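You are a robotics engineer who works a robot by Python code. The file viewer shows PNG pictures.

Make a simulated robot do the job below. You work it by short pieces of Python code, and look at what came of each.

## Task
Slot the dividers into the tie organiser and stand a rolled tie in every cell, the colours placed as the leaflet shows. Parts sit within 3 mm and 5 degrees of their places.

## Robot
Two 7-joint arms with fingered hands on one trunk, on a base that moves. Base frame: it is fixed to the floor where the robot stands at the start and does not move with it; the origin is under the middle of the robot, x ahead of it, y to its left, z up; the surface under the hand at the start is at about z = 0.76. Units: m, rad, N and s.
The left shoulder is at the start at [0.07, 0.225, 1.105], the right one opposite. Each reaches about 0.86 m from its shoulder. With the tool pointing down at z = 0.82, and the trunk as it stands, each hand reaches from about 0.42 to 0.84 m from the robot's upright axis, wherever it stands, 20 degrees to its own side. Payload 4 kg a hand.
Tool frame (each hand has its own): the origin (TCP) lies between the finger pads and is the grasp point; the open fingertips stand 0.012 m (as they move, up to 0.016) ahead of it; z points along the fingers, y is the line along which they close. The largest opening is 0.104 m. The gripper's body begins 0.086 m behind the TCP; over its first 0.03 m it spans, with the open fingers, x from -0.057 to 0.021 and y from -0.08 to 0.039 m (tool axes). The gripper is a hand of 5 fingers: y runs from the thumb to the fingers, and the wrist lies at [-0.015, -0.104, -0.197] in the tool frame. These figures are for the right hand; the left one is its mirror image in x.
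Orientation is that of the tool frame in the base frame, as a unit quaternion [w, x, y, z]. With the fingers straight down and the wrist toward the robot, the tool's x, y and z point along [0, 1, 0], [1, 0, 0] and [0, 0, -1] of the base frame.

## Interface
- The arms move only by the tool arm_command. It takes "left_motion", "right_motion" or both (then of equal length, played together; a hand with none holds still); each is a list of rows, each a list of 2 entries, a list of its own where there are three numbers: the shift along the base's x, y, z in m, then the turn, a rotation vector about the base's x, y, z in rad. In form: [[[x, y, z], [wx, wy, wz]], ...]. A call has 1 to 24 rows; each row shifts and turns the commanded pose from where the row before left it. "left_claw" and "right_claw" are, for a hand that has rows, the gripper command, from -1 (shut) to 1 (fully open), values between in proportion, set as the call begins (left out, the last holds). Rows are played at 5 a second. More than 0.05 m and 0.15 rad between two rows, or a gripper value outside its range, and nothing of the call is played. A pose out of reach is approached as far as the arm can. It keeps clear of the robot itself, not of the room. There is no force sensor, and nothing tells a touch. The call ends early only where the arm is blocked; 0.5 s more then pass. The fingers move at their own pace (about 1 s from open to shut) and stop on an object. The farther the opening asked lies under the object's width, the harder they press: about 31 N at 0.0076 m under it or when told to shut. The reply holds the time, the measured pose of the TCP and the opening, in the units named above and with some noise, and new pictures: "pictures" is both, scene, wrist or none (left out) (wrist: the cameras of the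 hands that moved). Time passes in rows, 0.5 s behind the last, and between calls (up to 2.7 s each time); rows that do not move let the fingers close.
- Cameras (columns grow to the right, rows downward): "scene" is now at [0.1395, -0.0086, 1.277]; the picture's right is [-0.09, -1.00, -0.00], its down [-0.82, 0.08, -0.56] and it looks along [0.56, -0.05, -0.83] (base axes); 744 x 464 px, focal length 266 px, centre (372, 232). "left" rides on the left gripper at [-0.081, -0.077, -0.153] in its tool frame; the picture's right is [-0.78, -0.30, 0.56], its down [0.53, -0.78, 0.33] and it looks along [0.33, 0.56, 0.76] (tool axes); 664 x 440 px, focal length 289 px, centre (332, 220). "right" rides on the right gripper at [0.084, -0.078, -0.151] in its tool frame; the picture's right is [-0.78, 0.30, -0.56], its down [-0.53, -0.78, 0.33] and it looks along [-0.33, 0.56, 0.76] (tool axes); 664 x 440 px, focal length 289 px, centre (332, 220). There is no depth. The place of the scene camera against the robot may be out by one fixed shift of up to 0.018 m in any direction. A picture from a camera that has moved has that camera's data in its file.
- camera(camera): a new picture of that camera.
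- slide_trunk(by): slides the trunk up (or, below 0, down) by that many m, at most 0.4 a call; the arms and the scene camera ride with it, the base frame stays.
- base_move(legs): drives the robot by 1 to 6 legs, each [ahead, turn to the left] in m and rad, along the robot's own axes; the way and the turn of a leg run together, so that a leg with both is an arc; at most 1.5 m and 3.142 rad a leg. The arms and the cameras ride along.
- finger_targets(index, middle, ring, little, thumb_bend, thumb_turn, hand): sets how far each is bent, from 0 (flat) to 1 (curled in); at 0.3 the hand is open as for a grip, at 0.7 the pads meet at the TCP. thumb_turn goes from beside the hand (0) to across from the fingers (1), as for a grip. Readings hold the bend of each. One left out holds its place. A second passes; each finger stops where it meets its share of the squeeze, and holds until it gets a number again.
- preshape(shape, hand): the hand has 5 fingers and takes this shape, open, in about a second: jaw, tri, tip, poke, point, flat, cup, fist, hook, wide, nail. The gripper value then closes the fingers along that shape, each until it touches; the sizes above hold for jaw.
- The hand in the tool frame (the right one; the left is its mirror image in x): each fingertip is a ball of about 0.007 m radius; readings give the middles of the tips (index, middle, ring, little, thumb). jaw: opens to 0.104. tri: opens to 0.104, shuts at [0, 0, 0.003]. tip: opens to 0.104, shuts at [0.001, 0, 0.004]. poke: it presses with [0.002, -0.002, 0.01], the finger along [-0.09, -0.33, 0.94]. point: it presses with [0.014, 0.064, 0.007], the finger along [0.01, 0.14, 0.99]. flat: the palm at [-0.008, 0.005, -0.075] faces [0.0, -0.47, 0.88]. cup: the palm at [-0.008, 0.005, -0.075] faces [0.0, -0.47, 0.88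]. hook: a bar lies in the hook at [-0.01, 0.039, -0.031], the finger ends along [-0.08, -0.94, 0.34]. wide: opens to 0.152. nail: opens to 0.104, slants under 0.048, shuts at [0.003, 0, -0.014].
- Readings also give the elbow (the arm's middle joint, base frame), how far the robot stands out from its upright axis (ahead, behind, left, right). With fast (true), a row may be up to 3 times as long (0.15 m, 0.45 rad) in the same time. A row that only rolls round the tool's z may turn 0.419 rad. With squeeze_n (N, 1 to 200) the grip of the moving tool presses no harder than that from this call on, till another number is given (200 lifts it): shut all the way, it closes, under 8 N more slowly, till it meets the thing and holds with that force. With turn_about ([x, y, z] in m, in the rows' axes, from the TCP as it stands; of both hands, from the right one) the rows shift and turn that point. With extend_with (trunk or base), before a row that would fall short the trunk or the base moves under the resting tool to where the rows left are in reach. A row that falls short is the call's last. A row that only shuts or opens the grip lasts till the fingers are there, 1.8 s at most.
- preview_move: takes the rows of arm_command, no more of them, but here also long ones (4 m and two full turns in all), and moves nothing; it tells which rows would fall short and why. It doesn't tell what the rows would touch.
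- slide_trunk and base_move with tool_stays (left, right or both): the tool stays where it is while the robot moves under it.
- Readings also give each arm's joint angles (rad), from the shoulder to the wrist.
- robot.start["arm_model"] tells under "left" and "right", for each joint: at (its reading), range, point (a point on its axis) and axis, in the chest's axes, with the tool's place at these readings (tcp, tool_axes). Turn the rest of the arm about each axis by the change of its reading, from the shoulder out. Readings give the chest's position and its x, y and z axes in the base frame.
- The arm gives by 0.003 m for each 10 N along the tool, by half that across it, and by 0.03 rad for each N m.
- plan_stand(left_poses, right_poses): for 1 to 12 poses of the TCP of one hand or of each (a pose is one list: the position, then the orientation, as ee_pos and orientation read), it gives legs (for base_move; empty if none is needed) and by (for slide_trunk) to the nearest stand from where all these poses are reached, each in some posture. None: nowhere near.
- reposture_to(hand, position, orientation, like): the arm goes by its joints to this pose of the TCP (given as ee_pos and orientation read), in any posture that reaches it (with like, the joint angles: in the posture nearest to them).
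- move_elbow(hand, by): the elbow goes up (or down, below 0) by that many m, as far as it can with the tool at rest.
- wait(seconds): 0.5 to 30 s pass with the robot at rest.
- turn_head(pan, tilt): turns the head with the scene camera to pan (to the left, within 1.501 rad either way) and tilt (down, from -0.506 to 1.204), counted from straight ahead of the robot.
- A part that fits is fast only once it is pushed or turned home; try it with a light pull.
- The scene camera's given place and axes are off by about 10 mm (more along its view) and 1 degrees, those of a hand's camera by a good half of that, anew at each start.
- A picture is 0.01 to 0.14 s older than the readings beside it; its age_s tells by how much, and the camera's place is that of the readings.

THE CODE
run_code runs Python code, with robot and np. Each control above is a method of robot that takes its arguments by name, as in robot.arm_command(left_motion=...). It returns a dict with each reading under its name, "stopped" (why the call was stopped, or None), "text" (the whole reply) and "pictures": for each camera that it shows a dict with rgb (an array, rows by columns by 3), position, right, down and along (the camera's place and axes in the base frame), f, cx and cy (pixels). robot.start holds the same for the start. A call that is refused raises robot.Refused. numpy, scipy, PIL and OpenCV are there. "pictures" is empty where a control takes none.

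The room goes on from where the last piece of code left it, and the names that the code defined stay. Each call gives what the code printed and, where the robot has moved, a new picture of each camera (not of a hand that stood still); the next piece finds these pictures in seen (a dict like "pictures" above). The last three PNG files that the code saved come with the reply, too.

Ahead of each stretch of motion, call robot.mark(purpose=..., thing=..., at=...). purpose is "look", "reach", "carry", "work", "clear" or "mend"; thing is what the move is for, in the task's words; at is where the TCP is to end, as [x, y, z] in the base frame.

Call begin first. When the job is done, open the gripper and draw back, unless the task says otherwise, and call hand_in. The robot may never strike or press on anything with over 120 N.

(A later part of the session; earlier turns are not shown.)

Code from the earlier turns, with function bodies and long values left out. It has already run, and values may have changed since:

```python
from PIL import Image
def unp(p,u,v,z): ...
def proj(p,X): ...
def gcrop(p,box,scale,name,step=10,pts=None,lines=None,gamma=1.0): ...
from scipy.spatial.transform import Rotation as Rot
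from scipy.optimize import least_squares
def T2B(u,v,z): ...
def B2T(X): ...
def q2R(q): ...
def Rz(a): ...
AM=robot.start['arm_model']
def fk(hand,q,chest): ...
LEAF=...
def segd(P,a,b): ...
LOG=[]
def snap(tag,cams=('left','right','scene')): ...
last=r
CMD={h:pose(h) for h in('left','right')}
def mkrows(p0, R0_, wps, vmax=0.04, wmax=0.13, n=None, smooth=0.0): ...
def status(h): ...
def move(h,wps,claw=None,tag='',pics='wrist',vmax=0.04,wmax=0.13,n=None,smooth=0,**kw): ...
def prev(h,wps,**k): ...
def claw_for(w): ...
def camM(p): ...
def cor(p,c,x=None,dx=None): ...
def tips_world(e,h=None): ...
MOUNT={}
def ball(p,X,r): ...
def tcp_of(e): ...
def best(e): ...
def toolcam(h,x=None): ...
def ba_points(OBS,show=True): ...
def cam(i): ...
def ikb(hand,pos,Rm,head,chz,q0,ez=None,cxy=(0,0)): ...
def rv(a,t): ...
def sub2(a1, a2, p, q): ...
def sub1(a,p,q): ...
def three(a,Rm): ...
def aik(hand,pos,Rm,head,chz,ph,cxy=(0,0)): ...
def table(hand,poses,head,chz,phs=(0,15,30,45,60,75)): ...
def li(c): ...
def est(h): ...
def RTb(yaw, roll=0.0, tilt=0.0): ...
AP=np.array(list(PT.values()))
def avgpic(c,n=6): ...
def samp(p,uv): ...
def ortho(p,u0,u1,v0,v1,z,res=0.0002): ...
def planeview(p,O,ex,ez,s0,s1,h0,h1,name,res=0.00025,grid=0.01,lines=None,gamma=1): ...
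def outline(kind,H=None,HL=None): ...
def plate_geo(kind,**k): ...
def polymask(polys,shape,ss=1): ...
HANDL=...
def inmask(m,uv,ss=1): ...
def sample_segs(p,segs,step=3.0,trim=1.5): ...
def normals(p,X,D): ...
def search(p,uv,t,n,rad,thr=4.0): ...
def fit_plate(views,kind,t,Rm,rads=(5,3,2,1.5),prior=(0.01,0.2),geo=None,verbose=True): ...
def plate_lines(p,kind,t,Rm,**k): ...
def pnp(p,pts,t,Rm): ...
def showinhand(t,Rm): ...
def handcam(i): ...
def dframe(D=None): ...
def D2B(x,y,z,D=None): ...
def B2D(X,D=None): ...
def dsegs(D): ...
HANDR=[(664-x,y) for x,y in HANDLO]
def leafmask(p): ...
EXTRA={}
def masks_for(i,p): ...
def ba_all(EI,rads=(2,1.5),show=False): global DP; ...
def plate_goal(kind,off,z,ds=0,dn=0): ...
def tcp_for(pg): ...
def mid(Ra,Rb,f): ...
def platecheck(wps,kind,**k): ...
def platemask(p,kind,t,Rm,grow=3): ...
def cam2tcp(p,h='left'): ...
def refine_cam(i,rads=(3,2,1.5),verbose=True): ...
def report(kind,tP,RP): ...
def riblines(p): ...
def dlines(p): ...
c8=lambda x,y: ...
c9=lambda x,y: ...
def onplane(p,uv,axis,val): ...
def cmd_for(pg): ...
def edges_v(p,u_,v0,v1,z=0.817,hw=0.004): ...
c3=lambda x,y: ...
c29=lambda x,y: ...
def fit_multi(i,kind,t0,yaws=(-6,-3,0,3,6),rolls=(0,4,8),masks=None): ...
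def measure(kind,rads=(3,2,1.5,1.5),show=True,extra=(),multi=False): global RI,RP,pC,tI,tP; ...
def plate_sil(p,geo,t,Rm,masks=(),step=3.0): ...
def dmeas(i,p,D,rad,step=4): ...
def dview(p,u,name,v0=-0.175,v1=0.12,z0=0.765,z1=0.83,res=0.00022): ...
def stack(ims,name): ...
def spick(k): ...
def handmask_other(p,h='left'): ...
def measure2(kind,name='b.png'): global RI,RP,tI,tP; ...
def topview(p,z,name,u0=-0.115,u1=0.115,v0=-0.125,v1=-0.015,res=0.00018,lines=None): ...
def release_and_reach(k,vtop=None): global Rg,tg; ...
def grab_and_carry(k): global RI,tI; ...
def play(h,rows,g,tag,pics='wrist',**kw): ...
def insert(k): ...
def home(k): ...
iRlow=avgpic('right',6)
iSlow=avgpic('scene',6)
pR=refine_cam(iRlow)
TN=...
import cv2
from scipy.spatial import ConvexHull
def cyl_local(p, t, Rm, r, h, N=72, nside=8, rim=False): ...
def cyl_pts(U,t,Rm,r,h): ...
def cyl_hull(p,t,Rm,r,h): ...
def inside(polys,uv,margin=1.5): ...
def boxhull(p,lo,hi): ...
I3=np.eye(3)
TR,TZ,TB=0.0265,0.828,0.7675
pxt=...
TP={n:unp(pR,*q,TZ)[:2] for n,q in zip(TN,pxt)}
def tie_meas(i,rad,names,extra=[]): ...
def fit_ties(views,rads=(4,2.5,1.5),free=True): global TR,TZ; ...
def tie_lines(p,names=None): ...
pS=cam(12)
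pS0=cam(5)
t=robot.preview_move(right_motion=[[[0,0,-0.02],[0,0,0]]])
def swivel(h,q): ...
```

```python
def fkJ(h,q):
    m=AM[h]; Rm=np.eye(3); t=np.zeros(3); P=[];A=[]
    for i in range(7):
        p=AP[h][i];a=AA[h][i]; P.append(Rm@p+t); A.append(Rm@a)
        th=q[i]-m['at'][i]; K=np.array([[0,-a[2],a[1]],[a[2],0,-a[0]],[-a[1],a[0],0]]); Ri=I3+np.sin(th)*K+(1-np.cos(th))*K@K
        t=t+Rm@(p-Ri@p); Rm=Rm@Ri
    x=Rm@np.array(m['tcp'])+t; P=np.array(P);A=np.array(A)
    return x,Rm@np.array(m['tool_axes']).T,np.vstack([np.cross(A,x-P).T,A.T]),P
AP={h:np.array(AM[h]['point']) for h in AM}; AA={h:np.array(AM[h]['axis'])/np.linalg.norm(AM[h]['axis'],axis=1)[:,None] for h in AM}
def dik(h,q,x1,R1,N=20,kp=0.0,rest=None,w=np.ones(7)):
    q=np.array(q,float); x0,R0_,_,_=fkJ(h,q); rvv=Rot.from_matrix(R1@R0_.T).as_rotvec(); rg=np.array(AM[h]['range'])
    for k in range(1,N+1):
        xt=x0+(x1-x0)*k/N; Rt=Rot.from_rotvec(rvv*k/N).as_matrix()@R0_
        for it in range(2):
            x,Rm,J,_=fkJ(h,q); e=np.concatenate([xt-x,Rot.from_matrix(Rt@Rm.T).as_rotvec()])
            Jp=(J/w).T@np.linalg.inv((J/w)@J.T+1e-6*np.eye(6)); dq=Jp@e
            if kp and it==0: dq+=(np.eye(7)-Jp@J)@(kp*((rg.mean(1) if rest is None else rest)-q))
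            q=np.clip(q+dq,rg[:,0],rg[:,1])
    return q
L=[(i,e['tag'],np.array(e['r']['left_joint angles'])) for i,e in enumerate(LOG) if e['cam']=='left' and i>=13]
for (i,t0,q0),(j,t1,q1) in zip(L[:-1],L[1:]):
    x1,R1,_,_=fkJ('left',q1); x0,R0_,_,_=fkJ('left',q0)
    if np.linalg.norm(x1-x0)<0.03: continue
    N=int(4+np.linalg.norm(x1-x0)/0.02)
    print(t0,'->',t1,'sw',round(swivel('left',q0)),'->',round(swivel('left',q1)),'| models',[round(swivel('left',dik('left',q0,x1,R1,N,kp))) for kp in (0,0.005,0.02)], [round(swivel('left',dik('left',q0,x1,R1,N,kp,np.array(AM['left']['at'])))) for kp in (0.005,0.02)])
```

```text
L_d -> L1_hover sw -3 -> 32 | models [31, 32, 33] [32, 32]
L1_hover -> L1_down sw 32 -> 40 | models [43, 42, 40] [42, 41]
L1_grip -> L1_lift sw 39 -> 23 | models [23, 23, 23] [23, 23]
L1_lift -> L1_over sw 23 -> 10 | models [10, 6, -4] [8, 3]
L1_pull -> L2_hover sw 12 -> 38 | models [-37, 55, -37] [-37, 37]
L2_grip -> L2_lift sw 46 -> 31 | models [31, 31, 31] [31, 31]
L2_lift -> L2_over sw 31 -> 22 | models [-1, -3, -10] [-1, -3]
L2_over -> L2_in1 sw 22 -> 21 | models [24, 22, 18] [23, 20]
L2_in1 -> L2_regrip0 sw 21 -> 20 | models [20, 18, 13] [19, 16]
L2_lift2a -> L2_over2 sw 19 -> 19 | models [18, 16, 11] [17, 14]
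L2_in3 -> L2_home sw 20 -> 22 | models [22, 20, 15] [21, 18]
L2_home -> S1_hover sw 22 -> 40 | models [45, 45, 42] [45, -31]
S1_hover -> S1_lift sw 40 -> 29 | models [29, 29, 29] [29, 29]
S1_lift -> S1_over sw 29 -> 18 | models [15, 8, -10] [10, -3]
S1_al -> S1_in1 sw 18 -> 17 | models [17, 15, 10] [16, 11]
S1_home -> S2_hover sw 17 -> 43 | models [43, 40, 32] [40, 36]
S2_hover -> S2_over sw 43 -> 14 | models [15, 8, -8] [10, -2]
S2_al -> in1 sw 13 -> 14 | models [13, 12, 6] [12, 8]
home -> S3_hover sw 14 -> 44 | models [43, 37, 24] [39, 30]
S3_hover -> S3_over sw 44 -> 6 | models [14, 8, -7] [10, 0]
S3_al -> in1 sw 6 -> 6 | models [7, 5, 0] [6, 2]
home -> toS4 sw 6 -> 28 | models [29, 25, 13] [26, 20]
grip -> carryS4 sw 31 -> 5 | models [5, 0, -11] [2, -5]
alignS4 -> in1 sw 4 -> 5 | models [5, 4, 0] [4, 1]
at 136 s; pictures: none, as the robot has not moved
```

```python
gcrop(cam(iSlow),(340,315,440,405),12,'a.png',0,gamma=0.6)
p0=cam(0); Image.fromarray(np.array(p0['rgb']).astype(np.uint8)).save('b.png')
print(LEAF.shape,B2T(LEAF.min(0)),B2T(LEAF.max(0))); 
LT=np.array([B2T(x) for x in LEAF]); print(LT.min(0),LT.max(0)); print(LT[::max(1,len(LT)//25)].round(3))
```

```text
(616, 3) [ 0.2269 -0.0871  0.76  ] [0.3361 0.4421 1.025 ]
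[ 0.197 -0.04   0.76 ] [0.366 0.395 1.025]
[[ 0.197  0.395  0.76 ]
 [ 0.205  0.152  0.76 ]
 [ 0.21   0.355  0.78 ]
 [ 0.218  0.112  0.78 ]
 [ 0.223  0.314  0.801]
 [ 0.231  0.071  0.801]
 [ 0.237  0.274  0.821]
 [ 0.244  0.031  0.821]
 [ 0.25   0.233  0.842]
 [ 0.258 -0.01   0.842]
 [ 0.263  0.193  0.862]
 [ 0.269  0.395  0.882]
 [ 0.276  0.152  0.882]
 [ 0.282  0.355  0.903]
 [ 0.29   0.112  0.903]
 [ 0.295  0.314  0.923]
 [ 0.303  0.071  0.923]
 [ 0.308  0.274  0.943]
 [ 0.316  0.031  0.943]
 [ 0.321  0.233  0.964]
 [ 0.329 -0.01   0.964]
 [ 0.335  0.193  0.984]
 [ 0.34   0.395  1.005]
 [ 0.348  0.152  1.005]
 [ 0.353  0.355  1.025]
 [ 0.361  0.112  1.025]]
at 136 s; pictures: a.png, b.png
```

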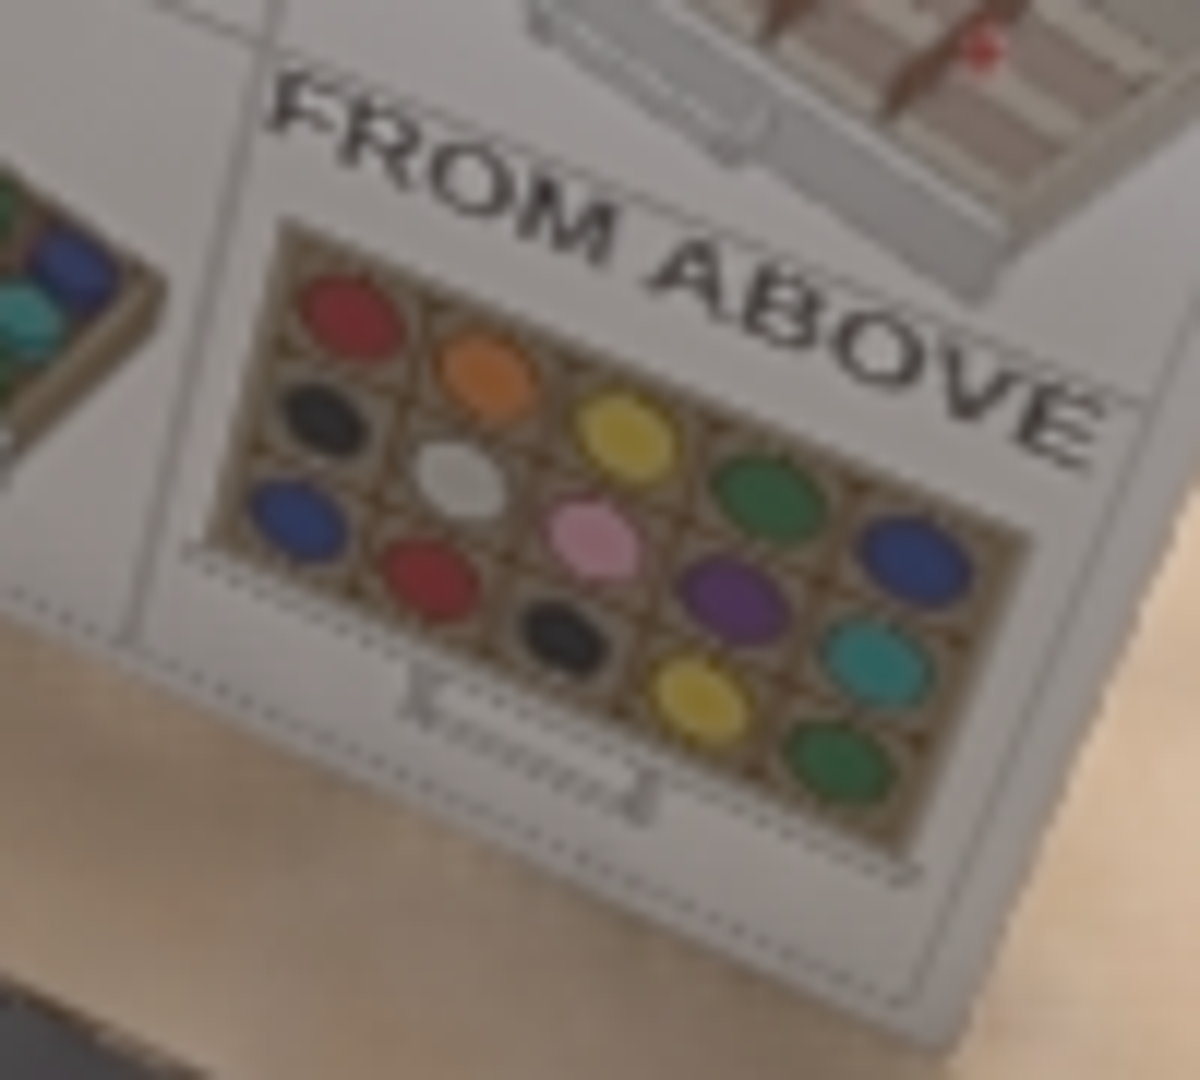

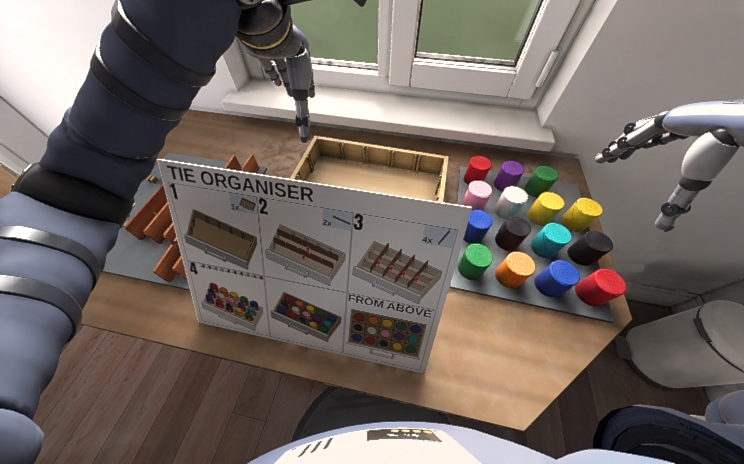

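```python
PLAN=[['red','orange','yellow','green','blue'],['black','white','pink','purple','teal'],['blue','red','black','yellow','green']]
PITCH=0.0677
def cellD(r,c): return np.array([(1-r)*PITCH-0.0002,(2-c)*PITCH+0.0001])
def cellB(r,c,z): return D2B(*cellD(r,c),z)
LEAF2=np.array([T2B(0.197+(0.353-0.197)*f_+0.013*(0.395-v)/0.435,v,0.76+0.265*f_) for f_ in list(np.linspace(0.4,0.9,6))+[0.95,1] for v in np.linspace(-0.04,0.395,45)])
def clr2(P,tcp,Rm,h='right'):
    sg=1 if h=='right' else -1
    c0=tcp+Rm@np.array([0.084*sg,-0.078,-0.151]); c1=tcp+Rm@np.array([0.1*sg,-0.1,-0.18]); W2=tcp+Rm@np.array([-0.015*sg,-0.104,-0.197])
    return np.array([segd(LEAF2,P[1],P[3])-0.06,segd(LEAF2,P[3],P[5])-0.045,segd(LEAF2,P[5],tcp)-0.045,min(segd(LEAF2,c0,c1)-0.03,segd(LEAF2,c1,W2)-0.02)])
def bestpost(pos,Rm,H,chz,h='right'):
    out=[]
    for ph in range(-10,91,10):
        for q,mg,_,cd,E in aik(h,pos,Rm,H,chz,ph):
            if q[4]<-0.3 or q[1]<0.2: continue
            x,Rq,J,P=fkJ(h,q); P=P@Rz(H).T+[0,0,chz]; c=clr2(P,pos,Rm,h)
            out.append((min(mg/0.3,c.min()/0.05,(cd-0.05)/0.03),ph,q,mg,c,cd))
    return max(out,key=lambda o:o[0]) if out else None
import time; t0=time.time()
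for H in (0,0.2):
  for chz in (1.258,1.22):
    for tau in (0,15,25):
        s=[]
        for (r_,c_) in ((0,0),(2,0),(1,0),(2,2),(2,4),(0,4)):
            b=bestpost(cellB(r_,c_,0.826),RTb(44.25,0,tau),H,chz); s.append('-' if b is None else f'{b[0]:.2f}(ph{b[1]} m{b[3]:.2f} c{b[4].min()*1000:.0f})')
        print(H,chz,tau,' '.join(s))
print(time.time()-t0)
```

```text
0 1.258 0 - - - 0.00(ph-10 m0.86 c0) -0.09(ph-10 m0.66 c-4) 2.08(ph-10 m1.09 c124)
0 1.258 15 - - - 0.54(ph-10 m0.94 c27) 0.42(ph-10 m0.76 c21) 2.08(ph-10 m1.08 c156)
0 1.258 25 - - - 1.02(ph-10 m0.97 c51) 0.91(ph-10 m0.86 c45) 2.08(ph-10 m0.98 c181)
0 1.22 0 - - - 0.00(ph-10 m0.84 c0) -0.09(ph-10 m0.58 c-4) 2.08(ph-10 m1.09 c124)
0 1.22 15 - - - 0.54(ph-10 m0.89 c27) 0.42(ph-10 m0.68 c21) 2.08(ph-10 m1.13 c156)
0 1.22 25 - 1.08(ph-10 m0.61 c54) - 1.02(ph-10 m0.95 c51) 0.91(ph-10 m0.77 c45) 2.08(ph-10 m1.08 c181)
0.2 1.258 0 1.93(ph10 m0.61 c97) 0.09(ph-10 m0.73 c5) 1.37(ph-10 m0.71 c68) 0.00(ph-10 m0.74 c0) -0.09(ph-10 m0.52 c-4) 2.08(ph-10 m0.99 c124)
0.2 1.258 15 2.00(ph20 m0.60 c104) 0.66(ph-10 m0.83 c33) 2.01(ph10 m0.73 c100) 0.54(ph-10 m0.79 c27) 0.42(ph-10 m0.62 c21) 2.08(ph-10 m1.14 c156)
0.2 1.258 25 1.66(ph10 m0.53 c83) 1.14(ph-10 m0.87 c57) 2.08(ph10 m0.75 c110) 1.02(ph-10 m0.86 c51) 0.91(ph-10 m0.72 c45) 2.08(ph-10 m1.12 c181)
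0.2 1.22 0 1.93(ph20 m0.58 c98) 0.09(ph-10 m0.76 c5) 1.37(ph0 m0.74 c68) 0.00(ph-10 m0.66 c0) -0.09(ph-10 m0.43 c-4) 2.08(ph-10 m0.91 c124)
0.2 1.22 15 1.92(ph20 m0.60 c96) 0.66(ph-10 m0.86 c33) 2.01(ph10 m0.74 c100) 0.54(ph-10 m0.71 c27) 0.42(ph-10 m0.54 c21) 2.08(ph-10 m1.05 c156)
0.2 1.22 25 1.76(ph20 m0.56 c88) 1.14(ph-10 m0.91 c57) 2.03(ph10 m0.76 c101) 1.02(ph-10 m0.77 c51) 0.91(ph-10 m0.63 c45) 2.08(ph-10 m1.17 c181)
2.829228162765503
at 136 s; pictures: none, as the robot has not moved
```

```python
print('table edge',B2T(unp(cam(5),400,404,0.761)),B2T(unp(cam(5),200,352,0.761)))
def sw_to(h,q,ph):
    x,Rm,_,_=fkJ(h,q); q=np.array(q,float)
    for _ in range(60):
        d=ph-swivel(h,q)
        if abs(d)<0.5: break
        _,_,J,_=fkJ(h,q); nv=np.linalg.svd(J)[2][-1]; g=(swivel(h,q+1e-3*nv)-swivel(h,q))/1e-3
        q=dik(h,q+nv*np.clip(d/g,-0.08,0.08),x,Rm,1)
    return q
def simpath(h,q,wps,H,chz,step=0.03):
    Hm=Rz(H); c=np.array([0,0,chz]); rg=np.array(AM[h]['range']); worst=np.full(4,9.); mg=9; q4=9; cdm=9
    for pos,Rm in wps:
        x0,R0_,_,_=fkJ(h,q); x1=Hm.T@(pos-c); R1=Hm.T@Rm; rvv=Rot.from_matrix(R1@R0_.T).as_rotvec()
        N=int(1+max(np.linalg.norm(x1-x0)/step,np.linalg.norm(rvv)/0.1))
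        for k in range(1,N+1):
            xt=x0+(x1-x0)*k/N; Rt=Rot.from_rotvec(rvv*k/N).as_matrix()@R0_
            q=dik(h,q,xt,Rt,1); x,Rq,_,P=fkJ(h,q)
            if np.linalg.norm(x-xt)>0.003: mg=-1
            P=P@Hm.T+c; x=Hm@x+c; Rq=Hm@Rq
            worst=np.minimum(worst,clr2(P,x,Rq,h)); m_=np.minimum(q-rg[:,0],rg[:,1]-q); mg=min(mg,np.delete(m_,3).min(),rg[3,1]-q[3]); q4=min(q4,q[3])
            cdm=min(cdm,segd((x+Rq@MOUNT[h][1])[None],P[3],P[5]))
    return q,worst,mg,q4,cdm,P[3]
def simturn(h,q,H0,H1,chz):
    x,Rm,_,_=fkJ(h,q); X=Rz(H0)@x+[0,0,chz]; Rw=Rz(H0)@Rm; W=np.full(4,9.);mg=9;q4=9;cd=9
    for H in np.linspace(H0,H1,14)[1:]:
        q,w,m_,q4_,cd_,E=simpath(h,q,[(X,Rw)],H,chz); W=np.minimum(W,w); mg=min(mg,m_); q4=min(q4,q4_); cd=min(cd,cd_)
    return q,W,mg,q4,cd,E
ORDER=[('red1',0,0),('black0',1,0),('blue1',2,0),('orange',0,1),('white',1,1),('red0',2,1),('yellow0',0,2),('pink',1,2),('black1',2,2),('green1',0,3),('purple',1,3),('yellow1',2,3),('blue0',0,4),('teal',1,4),('green0',2,4)]
def simall(H,chz,tau,ypick,verbose=True,q=None):
    if q is None:
        q,W,mg,q4,cd,E=simturn('right',np.array(last['right_joint angles']),-0.524,H,chz)
        if verbose: print('turn',q.round(2),round(mg,2),B2T(E).round(2))
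    Rp=RTb(ypick,0,tau); Rc=RTb(44.25,0,tau); res=[]
    for n,r_,c_ in ORDER:
        a=np.append(TP[n],0.824); b=cellB(r_,c_,0.825); up=np.array([0,0,0.08])
        q,w1,m1,q41,cd1,E1=simpath('right',q,[(a+up*0.6,Rp),(a,Rp),(a+up,Rp)],H,chz)
        q,w2,m2,q42,cd2,E2=simpath('right',q,[(b+up,Rc),(b,Rc)],H,chz); qb=q
        q,w3,m3,q43,cd3,E3=simpath('right',q,[(b+up*0.6,Rc)],H,chz)
        w=np.minimum(np.minimum(w1,w2),w3); res.append((w.min(),min(m1,m2,m3),min(q41,q42),min(cd1,cd2)))
        if verbose: print(n,r_,c_,'clr',(w*1000).round(0),'mg',round(m1,2),round(m2,2),'q4',round(min(q41,q42),2),'cd',round(min(cd1,cd2),3),'E',B2T(E1).round(2),B2T(E2).round(2),qb.round(2))
    return np.min(res,0)
print(simall(0.27,1.258,18,30))
```

```text
table edge [ 0.1678 -0.0133  0.761 ] [0.1638 0.4468 0.761 ]
turn [ 1.05  2.57 -0.99  2.48  1.92 -0.77  0.28] -1 [ 0.11 -0.43  1.4 ]
red1 0 0 clr [ 65.  87. 174. 175.] mg 0.05 0.78 q4 0.82 cd 0.112 E [ 0.41 -0.39  1.22] [ 0.47 -0.08  1.1 ] [ 1.02  0.38 -1.25  0.82  1.3  -0.6   0.24]
black0 1 0 clr [ 21.  34. 111.  72.] mg 0.13 0.39 q4 1.12 cd 0.112 E [ 0.32 -0.44  1.33] [ 0.42 -0.11  1.03] [ 0.7   0.35 -0.77  1.18  0.75 -0.85  0.4 ]
blue1 2 0 clr [54. 56. 83. 46.] mg -1 -1 q4 1.41 cd 0.112 E [ 0.29 -0.45  1.2 ] [ 0.5  -0.14  1.36] [-1.15  2.57  0.64  1.66  0.14 -0.41  2.47]
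orange 0 1 clr [236. 101.  73.  41.] mg 0.0 -1 q4 1.33 cd 0.112 E [ 0.34 -0.41  1.37] [ 0.5  -0.14  1.36] [-1.15  2.57  0.62  1.36  0.15 -0.03  2.31]
white 1 1 clr [236. 163. 159. 121.] mg 0.02 -1 q4 1.4 cd 0.112 E [ 0.38 -0.4   1.33] [ 0.5  -0.14  1.36] [-1.15  2.57  0.62  1.58  0.08 -0.23  2.38]
red0 2 1 clr [236.  77.  57.  31.] mg 0.02 -1 q4 1.65 cd 0.112 E [ 0.13 -0.47  1.28] [ 0.5  -0.14  1.36] [-1.15  2.57  0.56  1.76 -0.02 -0.42  2.56]
yellow0 0 2 clr [238. 152. 149. 118.] mg 0.01 -1 q4 1.45 cd 0.112 E [ 0.34 -0.43  1.31] [ 0.5  -0.18  1.35] [-1.15  2.42  0.6   1.46 -0.61 -0.03  2.94]
pink 1 2 clr [236. 162. 159. 122.] mg -1 -1 q4 1.51 cd 0.112 E [ 0.42 -0.37  1.33] [ 0.5  -0.15  1.35] [-1.15  2.53  0.44  1.64 -0.51 -0.24  2.97]
black1 2 2 clr [236.  99.  90.  57.] mg 0.02 -1 q4 1.58 cd 0.112 E [ 0.22 -0.47  1.29] [ 0.5  -0.14  1.36] [-1.15  2.57  0.38  1.83 -0.35 -0.44  2.87]
green1 0 3 clr [238. 131. 130.  96.] mg -1 -1 q4 1.24 cd 0.112 E [ 0.36 -0.42  1.23] [ 0.49 -0.25  1.33] [-1.15  2.21  0.63  1.55 -0.36  0.02  2.53]
purple 1 3 clr [239. 168. 165. 121.] mg -1 -1 q4 1.39 cd 0.112 E [ 0.39 -0.4   1.25] [ 0.5  -0.21  1.34] [-1.15  2.34  0.4   1.71 -0.73 -0.22  3.  ]
yellow1 2 3 clr [240. 104.  98.  65.] mg 0.02 -1 q4 1.29 cd 0.111 E [ 0.34 -0.43  1.32] [ 0.5  -0.23  1.33] [-1.15  2.29  0.43  1.94 -0.34 -0.39  2.58]
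blue0 0 4 clr [236.  99.  84.  32.] mg -1 -1 q4 1.45 cd 0.112 E [ 0.37 -0.38  1.4 ] [ 0.5  -0.15  1.35] [-1.15  2.57 -0.02  1.45 -1.57 -0.41  3.  ]
teal 1 4 clr [239. 178. 167.  91.] mg -1 -1 q4 1.55 cd 0.112 E [ 0.46 -0.28  1.39] [ 0.48 -0.29  1.31] [-1.15  2.1   0.41  1.76 -0.93 -0.12  3.  ]
green0 2 4 clr [242. 109.  67.  25.] mg 0.0 -1 q4 1.87 cd 0.112 E [ 0.43 -0.33  1.37] [ 0.49 -0.26  1.32] [-1.15  2.21  0.24  1.93 -0.76 -0.37  2.91]
[ 0.0214 -1.      0.8166  0.1112]
at 136 s; pictures: none, as the robot has not moved
```

```python
def postures(pos,Rm,H,chz,ph,h='right'):
    return [o[0] for o in aik(h,pos,Rm,H,chz,ph)]
VIA=T2B(0.58,-0.04,0.905)
def star(H,chz,tau,ypick,q,verbose=False,ties=('red1','green1','green0','red0','yellow1'),cells=((0,0),(2,0),(2,2),(2,4),(0,4))):
    Rp=RTb(ypick,0,tau); Rc=RTb(44.25,0,tau); res=[]; up=np.array([0,0,0.08])
    for n in ties:
        a=np.append(TP[n],0.824); qq,w,m_,q4,cd,E=simpath('right',q,[(a+up,Rp),(a,Rp)],H,chz,0.05); res.append((w[:3].min(),m_,q4,cd))
        if verbose: print(n,(w*1000).round(0),round(m_,2),B2T(E).round(2),qq.round(2),round(swivel('right',qq)))
    for r_,c_ in cells:
        b=cellB(r_,c_,0.825); qq,w,m_,q4,cd,E=simpath('right',q,[(b+up,Rc),(b,Rc)],H,chz,0.05); res.append((w[:3].min(),m_,q4,cd))
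        if verbose: print(r_,c_,(w*1000).round(0),round(m_,2),B2T(E).round(2),qq.round(2),round(swivel('right',qq)))
    return np.min(res,0)
t0=time.time()
for H in (0.12,0.27):
    for chz in (1.258,1.20):
        for ph in (-10,5,20):
            for q in postures(VIA,RTb(40,0,18),H,chz,ph):
                if q[4]<-0.5: continue
                print(H,chz,ph,q.round(2),star(H,chz,18,30,q).round(3))
print(time.time()-t0)
```

```text
0.12 1.258 -10 [ 0.43  1.14 -0.69  1.82  1.26 -0.77  0.31] [ 0.009 -1.     0.415  0.112]
0.12 1.258 5 [ 0.89  1.25 -1.29  1.82  1.34 -0.56  0.4 ] [ 0.044 -1.     0.415  0.112]
0.12 1.258 20 [ 1.52  1.23 -2.06  1.82  1.41 -0.35  0.49] [ 0.063 -1.     0.415  0.112]
0.12 1.2 -10 [ 0.54  1.21 -0.69  1.9   1.33 -0.85  0.37] [0.005 0.029 0.708 0.112]
0.12 1.2 5 [ 1.14  1.32 -1.43  1.9   1.42 -0.64  0.43] [0.04  0.029 0.708 0.112]
0.12 1.2 20 [ 1.86  1.26 -2.29  1.9   1.53 -0.42  0.47] [ 0.069 -1.     0.708  0.111]
0.27 1.258 -10 [-0.19  1.17 -0.05  1.91  1.26 -0.78  0.27] [ 0.01  -1.     0.817  0.107]
0.27 1.258 5 [-0.05  1.37 -0.35  1.91  1.32 -0.56  0.37] [ 0.016 -1.     0.817  0.111]
0.27 1.258 20 [ 1.43  1.48 -1.98  1.91  1.37 -0.35  0.48] [ 0.075 -1.     0.817  0.111]
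0.27 1.2 -10 [-0.24  1.25  0.1   1.99  1.33 -0.86  0.34] [ 0.008 -1.     0.994  0.105]
0.27 1.2 5 [-0.28  1.46 -0.01  1.99  1.42 -0.64  0.4 ] [ 0.034 -1.     0.994  0.105]
0.27 1.2 20 [-0.46  1.68  0.01  1.99  1.51 -0.42  0.45] [ 0.083 -1.     1.259  0.111]
2.598522901535034
at 136 s; pictures: none, as the robot has not moved
```

```python
for H,chz,ph in ((0.12,1.2,10),(0.2,1.24,15),(0.05,1.17,20)):
    for q in postures(VIA,RTb(40,0,18),H,chz,ph):
        print('==',H,chz,ph,q.round(2)); 
        if q[4]>-0.5: print(star(H,chz,18,30,q,True).round(3))
```

```text
== 0.12 1.2 10 [ 1.42  1.32 -1.75  1.9   1.46 -0.57  0.45]
red1 [224. 219. 202. 145.] 0.73 [ 0.41 -0.38  1.15] [ 1.24  1.17 -1.73  1.39  1.88 -0.42 -0.01] 17
green1 [237. 222. 198. 142.] 0.37 [ 0.37 -0.43  1.16] [ 1.18  1.36 -1.73  1.21  2.49 -0.58 -0.73] 24
green0 [240. 135.  75.  43.] 0.03 [ 0.31 -0.47  1.19] [ 1.29  1.58 -2.13  2.33  0.17 -0.46  1.57] 27
red0 [241. 191. 159. 106.] 0.28 [ 0.12 -0.5   1.18] [ 1.62  2.19 -2.24  1.94  2.11 -0.55 -0.76] 22
yellow1 [240. 213. 185. 130.] 0.22 [ 0.3  -0.47  1.19] [ 1.43  1.64 -2.08  1.41  2.65 -0.57 -0.97] 31
0 0 [ 54.  80. 164. 119.] 0.59 [ 0.46 -0.08  1.1 ] [ 1.26  0.19 -1.6   0.71  1.64 -0.59  0.19] -1
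2 0 [ 88.  82. 100.  40.] 0.6 [ 0.47 -0.13  1.1 ] [ 1.27  0.36 -1.73  1.39  0.92 -0.64  1.12] 2
2 2 [166.  83.  94.  34.] 0.57 [ 0.47 -0.26  1.12] [ 1.25  0.76 -1.74  1.75  0.84 -0.6   1.11] 5
2 4 [221. 107.  99.  28.] 0.45 [ 0.42 -0.37  1.15] [ 1.24  1.15 -1.81  1.94  0.97 -0.44  0.86] 13
0 4 [199. 206. 197. 143.] 0.79 [ 0.45 -0.32  1.13] [ 1.26  0.96 -1.71  1.39  1.8  -0.49 -0.  ] 12
[0.054 0.029 0.708 0.112]
== 0.12 1.2 10 [ 1.42  1.32 -1.75  1.9  -1.69  0.57 -2.7 ]
== 0.2 1.24 15 [ 1.32  1.4  -1.78  1.9   1.39 -0.44  0.46]
red1 [233. 219. 202. 145.] 0.73 [ 0.42 -0.37  1.18] [ 1.12  1.23 -1.73  1.36  2.05 -0.32 -0.18] 23
green1 [246. 222. 198. 142.] 0.04 [ 0.39 -0.4   1.2 ] [ 1.09  1.39 -1.82  1.15  2.83 -0.53 -1.01] 35
green0 [251. 135.  75.  43.] 0.07 [ 0.35 -0.44  1.22] [ 1.37  1.58 -2.39  2.25 -0.28 -0.44  1.98] 38
red0 [252. 191. 159. 106.] 0.18 [ 0.13 -0.49  1.2 ] [ 1.69  2.27 -2.38  1.84  2.2  -0.52 -0.93] 25
yellow1 [251. 213. 185. 130.] -1 [ 0.32 -0.45  1.23] [ 1.58  1.66 -2.41  1.34  2.86 -0.54 -1.27] 41
0 0 [ 77. 101. 164. 119.] 0.67 [ 0.47 -0.07  1.12] [ 1.19  0.29 -1.61  0.74  1.62 -0.51  0.21] 1
2 0 [101.  89. 100.  40.] 0.6 [ 0.48 -0.13  1.12] [ 1.18  0.45 -1.71  1.4   0.8  -0.6   1.18] 1
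2 2 [174.  85.  94.  34.] 0.57 [ 0.47 -0.25  1.14] [ 1.13  0.84 -1.72  1.74  0.7  -0.54  1.19] 6
2 4 [230. 107.  99.  28.] 0.45 [ 0.43 -0.36  1.18] [ 1.11  1.21 -1.8   1.9   0.77 -0.35  1.01] 17
0 4 [209. 208. 197. 143.] 0.78 [ 0.46 -0.31  1.16] [ 1.17  1.04 -1.72  1.38  1.88 -0.39 -0.1 ] 16
[ 0.075 -1.     0.745  0.112]
== 0.2 1.24 15 [ 1.32  1.4  -1.78  1.9  -1.75  0.44 -2.68]
== 0.05 1.17 20 [ 1.91  1.15 -2.26  1.88  1.63 -0.46  0.44]
red1 [223. 219. 202. 145.] 0.33 [ 0.42 -0.38  1.16] [ 1.57  1.05 -2.11  1.39  2.09 -0.38 -0.06] 25
green1 [236. 222. 198. 142.] 0.32 [ 0.37 -0.43  1.16] [ 1.54  1.27 -2.09  1.22  2.53 -0.59 -0.69] 27
green0 [238. 133.  75.  40.] -1 [ 0.3  -0.48  1.16] [ 1.89  1.53 -2.57  2.37  0.42 -0.5   1.38] 20
red0 [239. 191. 159. 106.] 0.23 [ 0.07 -0.48  1.06] [ 2.06  2.33 -2.25  1.99  1.7  -0.95 -0.46] -6
yellow1 [238. 213. 185. 130.] 0.09 [ 0.28 -0.49  1.16] [ 1.96  1.6  -2.47  1.45  2.41 -0.64 -0.75] 23
0 0 [ 47.  73. 164. 119.] 0.32 [ 0.45 -0.07  1.1 ] [ 1.39  0.06 -1.86  0.62  1.98 -0.57  0.1 ] 14
2 0 [105.  89. 100.  40.] 0.29 [ 0.47 -0.11  1.16] [ 1.58  0.19 -2.12  1.36  1.13 -0.42  1.3 ] 26
2 2 [169.  86.  94.  34.] 0.29 [ 0.47 -0.24  1.17] [ 1.59  0.6  -2.12  1.74  0.89 -0.44  1.34] 23
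2 4 [220. 107.  99.  28.] 0.28 [ 0.43 -0.36  1.18] [ 1.68  0.98 -2.25  1.94  0.98 -0.33  1.04] 25
0 4 [198. 206. 197. 143.] 0.37 [ 0.45 -0.31  1.15] [ 1.54  0.83 -2.05  1.38  2.08 -0.42 -0.09] 23
[ 0.047 -1.     0.625  0.111]
== 0.05 1.17 20 [ 1.91  1.15 -2.26  1.88 -1.51  0.46 -2.71]
at 136 s; pictures: none, as the robot has not moved
```

```python
H1,CHZ=0.15,1.22
def camat(h,pos,Rm):
    tc=toolcam(h); q=dict(tc); q.update(position=pos+Rm@tc['position'],right=Rm@tc['right'],down=Rm@tc['down'],along=Rm@tc['along']); return q
an=np.linspace(0,2*np.pi,8,endpoint=False)
CT=np.array([cellB(r_,c_,0.8285)+0.027*np.array([np.cos(a),np.sin(a),0]) for r_ in range(3) for c_ in range(5) for a in an])
CTT=np.array([B2T(x) for x in CT])
def leafhidden(o):
    oT=B2T(o); f_=(0.36-oT[0])/(CTT[:,0]-oT[0]); X=oT+f_[:,None]*(CTT-oT); return (f_>0)&(X[:,2]<1.035)&(X[:,1]<0.405)
cand=[]
for u in (0.42,0.46,0.50,0.54):
 for v in (0.40,0.44,0.48):
  for z in (0.92,0.96,1.0,1.04):
   for yaw in (-90,-75,-60,-45):
    pos=T2B(u,v,z); Rm=RTb(yaw,-5,0); p=camat('left',pos,Rm); uv=proj(p,CT)
    bad=inside([HANDL],uv,8)|(uv[:,0]<5)|(uv[:,0]>659)|(uv[:,1]<5)|(uv[:,1]>435)|leafhidden(p['position'])
    W=pos+Rm@np.array([0.015,-0.104,-0.197]); d=np.linalg.norm(W-(Rz(H1)@np.array([0.07,0.225,0])+[0,0,CHZ]))
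    if d<0.615: cand.append((int(bad.sum()),round(float(np.linalg.norm(CT-p['position'],axis=1).mean()),3),u,v,z,yaw,round(d,3)))
cand.sort(); 
for c_ in cand[:25]: print(c_)
```

```text
(0, 0.463, 0.54, 0.4, 1.0, -45, np.float64(0.572))
(0, 0.493, 0.54, 0.4, 1.04, -45, np.float64(0.571))
(0, 0.501, 0.5, 0.44, 1.0, -45, np.float64(0.557))
(0, 0.514, 0.54, 0.44, 1.04, -45, np.float64(0.59))
(0, 0.52, 0.46, 0.44, 1.0, -45, np.float64(0.524))
(0, 0.529, 0.5, 0.44, 1.04, -45, np.float64(0.557))
(0, 0.537, 0.54, 0.48, 1.04, -45, np.float64(0.612))
(0, 0.547, 0.46, 0.44, 1.04, -45, np.float64(0.524))
(0, 0.552, 0.5, 0.48, 1.04, -45, np.float64(0.579))
(0, 0.563, 0.42, 0.48, 1.0, -45, np.float64(0.518))
(0, 0.569, 0.46, 0.48, 1.04, -45, np.float64(0.548))
(0, 0.569, 0.5, 0.48, 1.04, -60, np.float64(0.611))
(0, 0.588, 0.42, 0.48, 1.04, -45, np.float64(0.517))
(1, 0.485, 0.54, 0.44, 1.0, -45, np.float64(0.591))
(1, 0.508, 0.5, 0.4, 1.04, -45, np.float64(0.536))
(1, 0.543, 0.46, 0.48, 1.0, -45, np.float64(0.549))
(2, 0.48, 0.5, 0.4, 1.0, -45, np.float64(0.537))
(2, 0.541, 0.42, 0.44, 1.0, -45, np.float64(0.493))
(2, 0.544, 0.5, 0.48, 1.0, -60, np.float64(0.612))
(3, 0.435, 0.54, 0.4, 0.96, -45, np.float64(0.575))
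(3, 0.453, 0.5, 0.4, 0.96, -45, np.float64(0.541))
(3, 0.495, 0.46, 0.44, 0.96, -45, np.float64(0.529))
(3, 0.525, 0.5, 0.48, 1.0, -45, np.float64(0.58))
(3, 0.527, 0.46, 0.4, 1.04, -45, np.float64(0.501))
(3, 0.537, 0.46, 0.48, 0.96, -60, np.float64(0.584))
at 136 s; pictures: none, as the robot has not moved
```

```python
def star2(H,chz,tau,q,verbose=False):
    Rc=RTb(44.25,0,tau); up=np.array([0,0,0.08]); out=[];o2=[]
    for n in ('red1','green1','green0','red0','yellow1','blue1'):
        a=np.append(TP[n],0.824); b=None
        for yp in (0,20,44,60):
            Rp=RTb(yp,0,tau); qq,w,m_,q4,cd,E=simpath('right',q,[(a+up,Rp),(a,Rp)],H,chz,0.06); s=min(m_/0.3,w.min()/0.04)
            if b is None or s>b[0]+0.05: b=(s,yp,m_,w.min(),qq)
        out.append(f'{n}:{b[1]} m{b[2]:.2f} c{b[3]*1000:.0f}')
    for r_,c_ in ((0,0),(2,0),(2,4)):
        b=cellB(r_,c_,0.825); qq,w,m_,q4,cd,E=simpath('right',q,[(b+up,Rc),(b,Rc)],H,chz,0.06); o2.append(f'{r_}{c_}: m{m_:.2f} q4 {q4:.2f} c{w[:3].min()*1000:.0f}')
    print('   ',' | '.join(out),'\n   ',' | '.join(o2))
for H,chz in ((0.22,1.258),(0.15,1.22)):
    for ph in (0,6,12):
        for q in postures(VIA,RTb(44,0,18),H,chz,ph):
            if q[4]>-0.5: print(H,chz,ph,q.round(2)); star2(H,chz,18,q)
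```

```text
0.22 1.258 0 [ 0.24  1.3  -0.58  1.85  1.41 -0.64  0.2 ]
    red1:60 m0.86 c159 | green1:60 m0.70 c152 | green0:44 m0.19 c62 | red0:20 m0.41 c109 | yellow1:0 m0.62 c124 | blue1:60 m0.58 c109 
    00: m0.61 q4 0.71 c21 | 20: m0.64 q4 1.37 c18 | 24: m0.47 q4 1.87 c99
0.22 1.258 6 [ 0.47  1.36 -0.87  1.85  1.46 -0.56  0.22]
    red1:60 m0.86 c159 | green1:0 m0.67 c130 | green0:60 m0.30 c76 | red0:20 m0.41 c108 | yellow1:60 m0.04 c146 | blue1:60 m0.58 c109 
    00: m0.64 q4 0.71 c34 | 20: m0.64 q4 1.37 c33 | 24: m0.47 q4 1.87 c99
0.22 1.258 12 [ 0.85  1.4  -1.31  1.85  1.5  -0.47  0.24]
    red1:20 m0.71 c133 | green1:0 m0.67 c130 | green0:60 m0.30 c76 | red0:0 m0.05 c105 | yellow1:0 m0.07 c124 | blue1:60 m0.58 c109 
    00: m0.68 q4 0.71 c59 | 20: m0.64 q4 1.37 c62 | 24: m0.47 q4 1.87 c99
0.15 1.22 0 [ 0.71  1.3  -0.99  1.87  1.46 -0.69  0.25]
    red1:60 m0.85 c159 | green1:20 m0.70 c143 | green0:60 m0.25 c76 | red0:20 m0.28 c108 | yellow1:0 m0.59 c124 | blue1:60 m0.55 c109 
    00: m0.58 q4 0.71 c26 | 20: m0.63 q4 1.39 c42 | 24: m0.46 q4 1.92 c99
0.15 1.22 6 [ 1.01  1.34 -1.35  1.87  1.51 -0.61  0.26]
    red1:44 m0.80 c153 | green1:0 m0.66 c130 | green0:60 m0.25 c76 | red0:20 m0.26 c108 | yellow1:0 m0.59 c124 | blue1:60 m0.55 c109 
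    00: m0.61 q4 0.71 c45 | 20: m0.63 q4 1.39 c62 | 24: m0.46 q4 1.92 c99
0.15 1.22 12 [ 1.37  1.34 -1.76  1.87  1.56 -0.52  0.27]
    red1:20 m0.69 c133 | green1:0 m0.66 c130 | green0:60 m0.25 c76 | red0:60 m0.33 c116 | yellow1:0 m0.52 c124 | blue1:60 m0.55 c109 
    00: m0.62 q4 0.71 c64 | 20: m0.63 q4 1.39 c85 | 24: m0.46 q4 1.92 c99
at 136 s; pictures: none, as the robot has not moved
```

```python
q0=np.array(last['right_joint angles']); chz=1.258; Rc=RTb(44,0,18)
a=np.append(TP['red1'],0.875)
# A: ride along
q,w,m_,q4,cd,E=simpath('right',q0,[(VIA+[0,0,0.05],Rc),(VIA,Rc)],H1,CHZ); print('A',q.round(2),round(swivel('right',q)),(w*1000).round(),round(m_,2),round(cd,3))
# B: move first, then turn under the tool
for mp,my,mt in ((T2B(0.52,-0.2,1.08),5,8),(T2B(0.56,-0.17,1.0),15,12),(T2B(0.58,-0.17,0.98),30,18),(T2B(0.6,-0.17,0.98),30,18)):
    q,w,m_,q4,cd,E=simpath('right',q0,[(mp,RTb(my,0,mt))],-0.524,chz); print('B pre',q.round(2),round(swivel('right',q)),(w*1000).round(),round(m_,2),round(q4,2),round(cd,3))
    q,w,m_,q4,cd,E=simturn('right',q,-0.524,H1,chz); print('   turn',q.round(2),round(swivel('right',q)),(w*1000).round(),round(m_,2),round(cd,3))
    q,w,m_,q4,cd,E=simpath('right',q,[(VIA,Rc)],H1,CHZ); print('   via',q.round(2),round(swivel('right',q)),(w*1000).round(),round(m_,2),round(cd,3))
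ql=np.array(last['left_joint angles']); c,Rl=CMD['left']; PARK=(T2B(0.51,0.44,1.038),RTb(-45,-5,0))
q,w,m_,q4,cd,E=simpath('left',ql,[(c+[0,0,0.05],Rl),(T2B(0.57,0.31,0.96),mid(Rl,PARK[1],0.35)),PARK],-0.524,chz); print('left',q.round(2),round(swivel('left',q)),(w*1000).round(),round(m_,2),round(cd,3),B2T(E))
q,w,m_,q4,cd,E=simturn('left',q,-0.524,H1,chz); print('   turn',q.round(2),round(swivel('left',q)),(w*1000).round(),round(m_,2),round(q4,2),round(cd,3),B2T(E))
```

```text
A [-1.02  2.01  0.42  1.87  1.95 -0.2   0.1 ] 35 [245. 193. 125. 115.] 0.07 0.112
B pre [-0.78  2.57  0.57  1.94  1.37 -0.37  1.37] 45 [397. 317. 210. 256.] -1 1.94 0.112
   turn [ 0.54  2.31 -0.94  2.37  1.2  -0.38  1.32] 38 [273. 317. 215. 256.] 0.07 0.112
   via [ 0.3   1.14 -0.43  1.87  1.34 -0.92  0.2 ] -16 [230. 191. 159. 115.] 0.17 0.112
B pre [-1.15  2.57  0.76  1.7   1.41 -0.32  1.04] 37 [396. 281. 202. 210.] -1 1.7 0.112
   turn [-0.76  1.05  0.83  2.17  1.11 -1.07  0.62] -18 [273. 274. 216. 205.] 0.01 0.112
   via [-1.05  1.98  0.47  1.87  1.89 -0.23  0.14] 33 [245. 193. 168. 115.] -1 0.112
B pre [-1.15  2.57  0.95  1.5   2.25 -0.43 -0.09] 29 [396. 300. 185. 220.] -1 1.5 0.112
   turn [ 0.5   2.   -0.78  2.01  2.02 -0.39  0.02] 25 [273. 343. 250. 269.] -1 0.112
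   via [ 0.29  1.13 -0.41  1.87  1.34 -0.93  0.19] -16 [229. 191. 169. 115.] 0.5 0.112
B pre [-1.15  2.57  0.97  1.43  2.31 -0.46 -0.15] 28 [396. 305. 192. 225.] -1 1.43 0.112
   turn [-0.25  1.11  0.74  1.94  1.38 -1.28  0.14] -36 [268. 343. 276. 293.] -1 0.112
   via [ 0.21  1.01 -0.24  1.87  1.27 -1.05  0.15] -25 [222. 188. 169. 115.] 0.54 0.112
left [ 1.05  1.8  -1.28  1.66  2.29 -0.86 -1.02] 13 [ 65.  57. 117.  99.] 0.57 0.085 [0.1313 0.5355 1.2912]
   turn [ 1.33  0.6  -1.21  1.1   1.84 -1.18 -0.89] -17 [247. 189. 111. 138.] 0.61 1.1 0.093 [0.1265 0.5106 1.1979]
at 136 s; pictures: none, as the robot has not moved
```

```python
q,w,m_,q4,cd,E=simturn('right',q0,-0.524,H1,chz); print('stay turn',q.round(2),round(swivel('right',q)),(w*1000).round(),round(m_,2),round(cd,3),B2T(E))
qs=q
for path in ([],[(T2B(0.6,-0.22,1.05),RTb(10,0,8))],[(T2B(0.52,-0.1,1.05),RTb(20,0,8))],[(T2B(0.5,-0.3,0.95),RTb(10,0,8))]):
    q,w,m_,q4,cd,E=simpath('right',qs,path+[(VIA,Rc)],H1,CHZ); print('   via',q.round(2),round(swivel('right',q)),(w*1000).round(),round(m_,2),round(cd,3))
qv=[q for q in postures(VIA,Rc,H1,CHZ,11) if q[4]>-0.5][0]
hov=(np.append(TP['red1'],0.88),RTb(35,0,18))
qd=simpath('right',qv,[hov],H1,CHZ)[0]; print('qd',qd.round(2),swivel('right',qd))
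for nm,qa in (('ride',q0),('stay',qs)):
    print(nm)
    for f_ in np.linspace(0,1,9):
        x,Rm,_,P=fkJ('right',qa+(qd-qa)*f_); P=P@Rz(H1).T+[0,0,CHZ]; x=Rz(H1)@x+[0,0,CHZ]; Rm=Rz(H1)@Rm
        print('  ',B2T(x).round(3),B2T(Rm[:,2]).round(2),B2T(P[3]).round(2),(clr2(P,x,Rm)*1000).round())
```

```text
stay turn [ 0.86  2.49 -0.82  2.47  1.87 -0.7   0.41] 25 [273. 373. 213. 295.] 0.05 0.112 [ 0.0986 -0.4401  1.4334]
   via [ 0.41  1.21 -0.59  1.87  1.39 -0.83  0.22] -10 [234. 192. 136. 114.] 0.05 0.112
   via [ 0.35  1.17 -0.5   1.87  1.36 -0.88  0.21] -13 [232. 192. 169. 115.] 0.09 0.112
   via [-1.01  2.01  0.4   1.87  1.99 -0.19  0.06] 35 [245. 186. 121. 114.] 0.04 0.112
   via [ 0.84  1.32 -1.14  1.87  1.48 -0.65  0.26] 3 [239. 193. 165. 113.] 0.05 0.112
qd [ 1.24  1.25 -1.63  1.42  1.94 -0.55 -0.13] 13.039642540925591
ride
   [0.503 0.095 1.127] [-0. -0. -1.] [ 0.37 -0.26  1.46] [248. 269. 129. 224.]
   [0.594 0.002 1.168] [ 0.09  0.07 -0.99] [ 0.34 -0.33  1.45] [248. 316. 225. 270.]
   [ 0.648 -0.1    1.18 ] [ 0.14  0.14 -0.98] [ 0.31 -0.39  1.42] [248. 356. 282. 302.]
   [ 0.675 -0.185  1.154] [ 0.15  0.22 -0.97] [ 0.29 -0.43  1.37] [248. 379. 320. 321.]
   [ 0.686 -0.233  1.099] [ 0.11  0.29 -0.95] [ 0.29 -0.46  1.32] [248. 382. 335. 322.]
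   [ 0.689 -0.238  1.03 ] [ 0.04  0.35 -0.93] [ 0.31 -0.46  1.26] [248. 367. 331. 305.]
   [ 0.69  -0.207  0.964] [-0.05  0.38 -0.92] [ 0.33 -0.45  1.22] [248. 339. 316. 274.]
   [ 0.688 -0.157  0.912] [-0.13  0.35 -0.93] [ 0.37 -0.43  1.19] [245. 306. 298. 241.]
   [ 0.69  -0.105  0.88 ] [-0.18  0.25 -0.95] [ 0.41 -0.39  1.18] [235. 278. 285. 214.]
stay
   [ 0.453 -0.24   1.127] [-0. -0. -1.] [ 0.1  -0.44  1.4 ] [248. 343. 195. 261.]
   [ 0.492 -0.241  1.116] [-0.    0.12 -0.99] [ 0.13 -0.46  1.36] [248. 348. 209. 269.]
   [ 0.529 -0.239  1.096] [-0.02  0.21 -0.98] [ 0.17 -0.48  1.33] [248. 348. 222. 271.]
   [ 0.565 -0.232  1.068] [-0.04  0.29 -0.96] [ 0.21 -0.49  1.3 ] [248. 344. 235. 267.]
   [ 0.598 -0.218  1.033] [-0.07  0.33 -0.94] [ 0.25 -0.48  1.27] [248. 335. 247. 258.]
   [ 0.626 -0.197  0.994] [-0.11  0.35 -0.93] [ 0.3  -0.47  1.24] [248. 324. 260. 248.]
   [ 0.651 -0.17   0.953] [-0.14  0.34 -0.93] [ 0.34 -0.45  1.21] [248. 311. 271. 237.]
   [ 0.672 -0.138  0.915] [-0.17  0.31 -0.94] [ 0.37 -0.42  1.19] [245. 296. 280. 224.]
   [ 0.69  -0.105  0.88 ] [-0.18  0.25 -0.95] [ 0.41 -0.39  1.18] [235. 278. 285. 214.]
at 136 s; pictures: none, as the robot has not moved
```

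```python
c,Rl=CMD['left']; PARK=(T2B(0.51,0.44,1.038),RTb(-45,-5,0))
robot.mark(purpose='clear',thing='fourth short divider',at=PARK[0].tolist())
move('left',[(c+[0,0,0.0003],Rl)],claw=claw_for(0.016),tag='rel',n=2,pics=None)
c,Rl=CMD['left']
rows=mkrows(c,Rl,[(c+[0,0,0.055],Rl),(T2B(0.575,0.31,0.96),mid(Rl,PARK[1],0.35)),PARK],smooth=1); print(len(rows))
t=robot.preview_move(left_motion=rows)['text']; print(t[:100])
if t.startswith('every row'): play('left',rows,PARK,'park')
```

```text
left T [0.5922 0.254  0.8075] err [-1.3 -0.9 -1.2] rot err deg [ 0.07 -0.06  0.54] open 0.0155 
   elbow [0.3327 0.4189 1.1289] leaf clr [0.111 0.089 0.259 0.174] q [0.918, 0.92, -1.312, 0.958, 2.225, -1.108, -1.707] chest z 1.2583 stopped None
10
every row is in reach
left fingertips at the last pose, as now bent (base frame): [[0.621, 0.235, 1.
left T [0.5087 0.4387 1.0377] err [-1.3 -1.3 -0.3] rot err deg [-0.29 -0.31  0.21] open 0.0154 
   elbow [0.1302 0.5337 1.2892] leaf clr [0.336 0.255 0.162 0.169] q [1.082, 1.812, -1.3, 1.669, 2.292, -0.859, -1.018] chest z 1.2562 stopped None
at 140 s; pictures: scene, left
```

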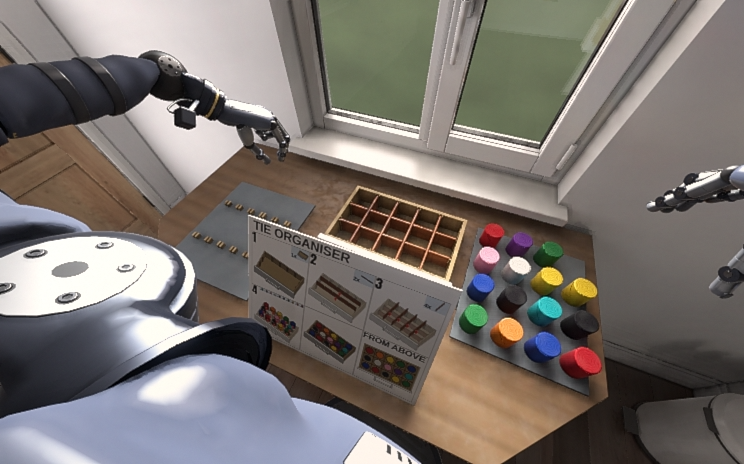

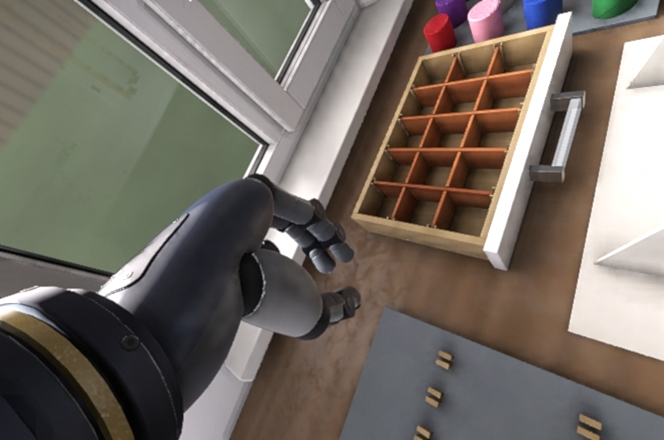

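```python
_=snap('grid',('left','right')); iGL=avgpic('left',6); iGR=avgpic('right',6)
pL=refine_cam(iGL); pR=refine_cam(iGR)
def gridlines(z=0.8178):
    L=[]
    for u in (-0.0338,0.0338):
        for s in (-0.0022,0.0022): L.append([(u+s,-0.166),(u+s,0.166)])
    for v in (-0.1016,-0.0339,0.0339,0.1016):
        for s in (-0.0022,0.0022): L.append([(-0.098,v+s),(0.098,v+s)])
    return L
o,Rd=dframe()
_=planeview(pL,D2B(0,0,0.8178),-Rd[:,1],Rd[:,0],-0.185,0.185,-0.12,0.12,'a.png',res=0.00027,gamma=0.75,lines=[[(-b,a) for a,b in l] for l in gridlines()])
_=planeview(pR,D2B(0,0,0.8178),-Rd[:,1],Rd[:,0],-0.185,0.185,-0.12,0.12,'b.png',res=0.00027,gamma=0.75,lines=[[(-b,a) for a,b in l] for l in gridlines()])
```

```text
cam shift [-0.12  0.31 -0.15] [ 0.05 -0.02 -0.01] {0: (53, 0.1), 1: (39, -0.17), 2: (40, 0.22), 3: (70, -0.14), 4: (56, -0.04), 5: (41, 0.1), 6: (42, -0.22), 7: (80, 0.1), 9: (3, -0.08), 10: (2, 0.05)}
cam shift [ 0.54  0.15 -0.18] [ 0.03 -0.05 -0.03] {0: (59, 0.18), 2: (35, 0.33), 3: (57, -0.22), 4: (60, -0.16), 6: (36, -0.27), 7: (59, 0.01), 8: (54, 0.17), 10: (2, 0.19)}
at 140 s; pictures: a.png, b.png
```

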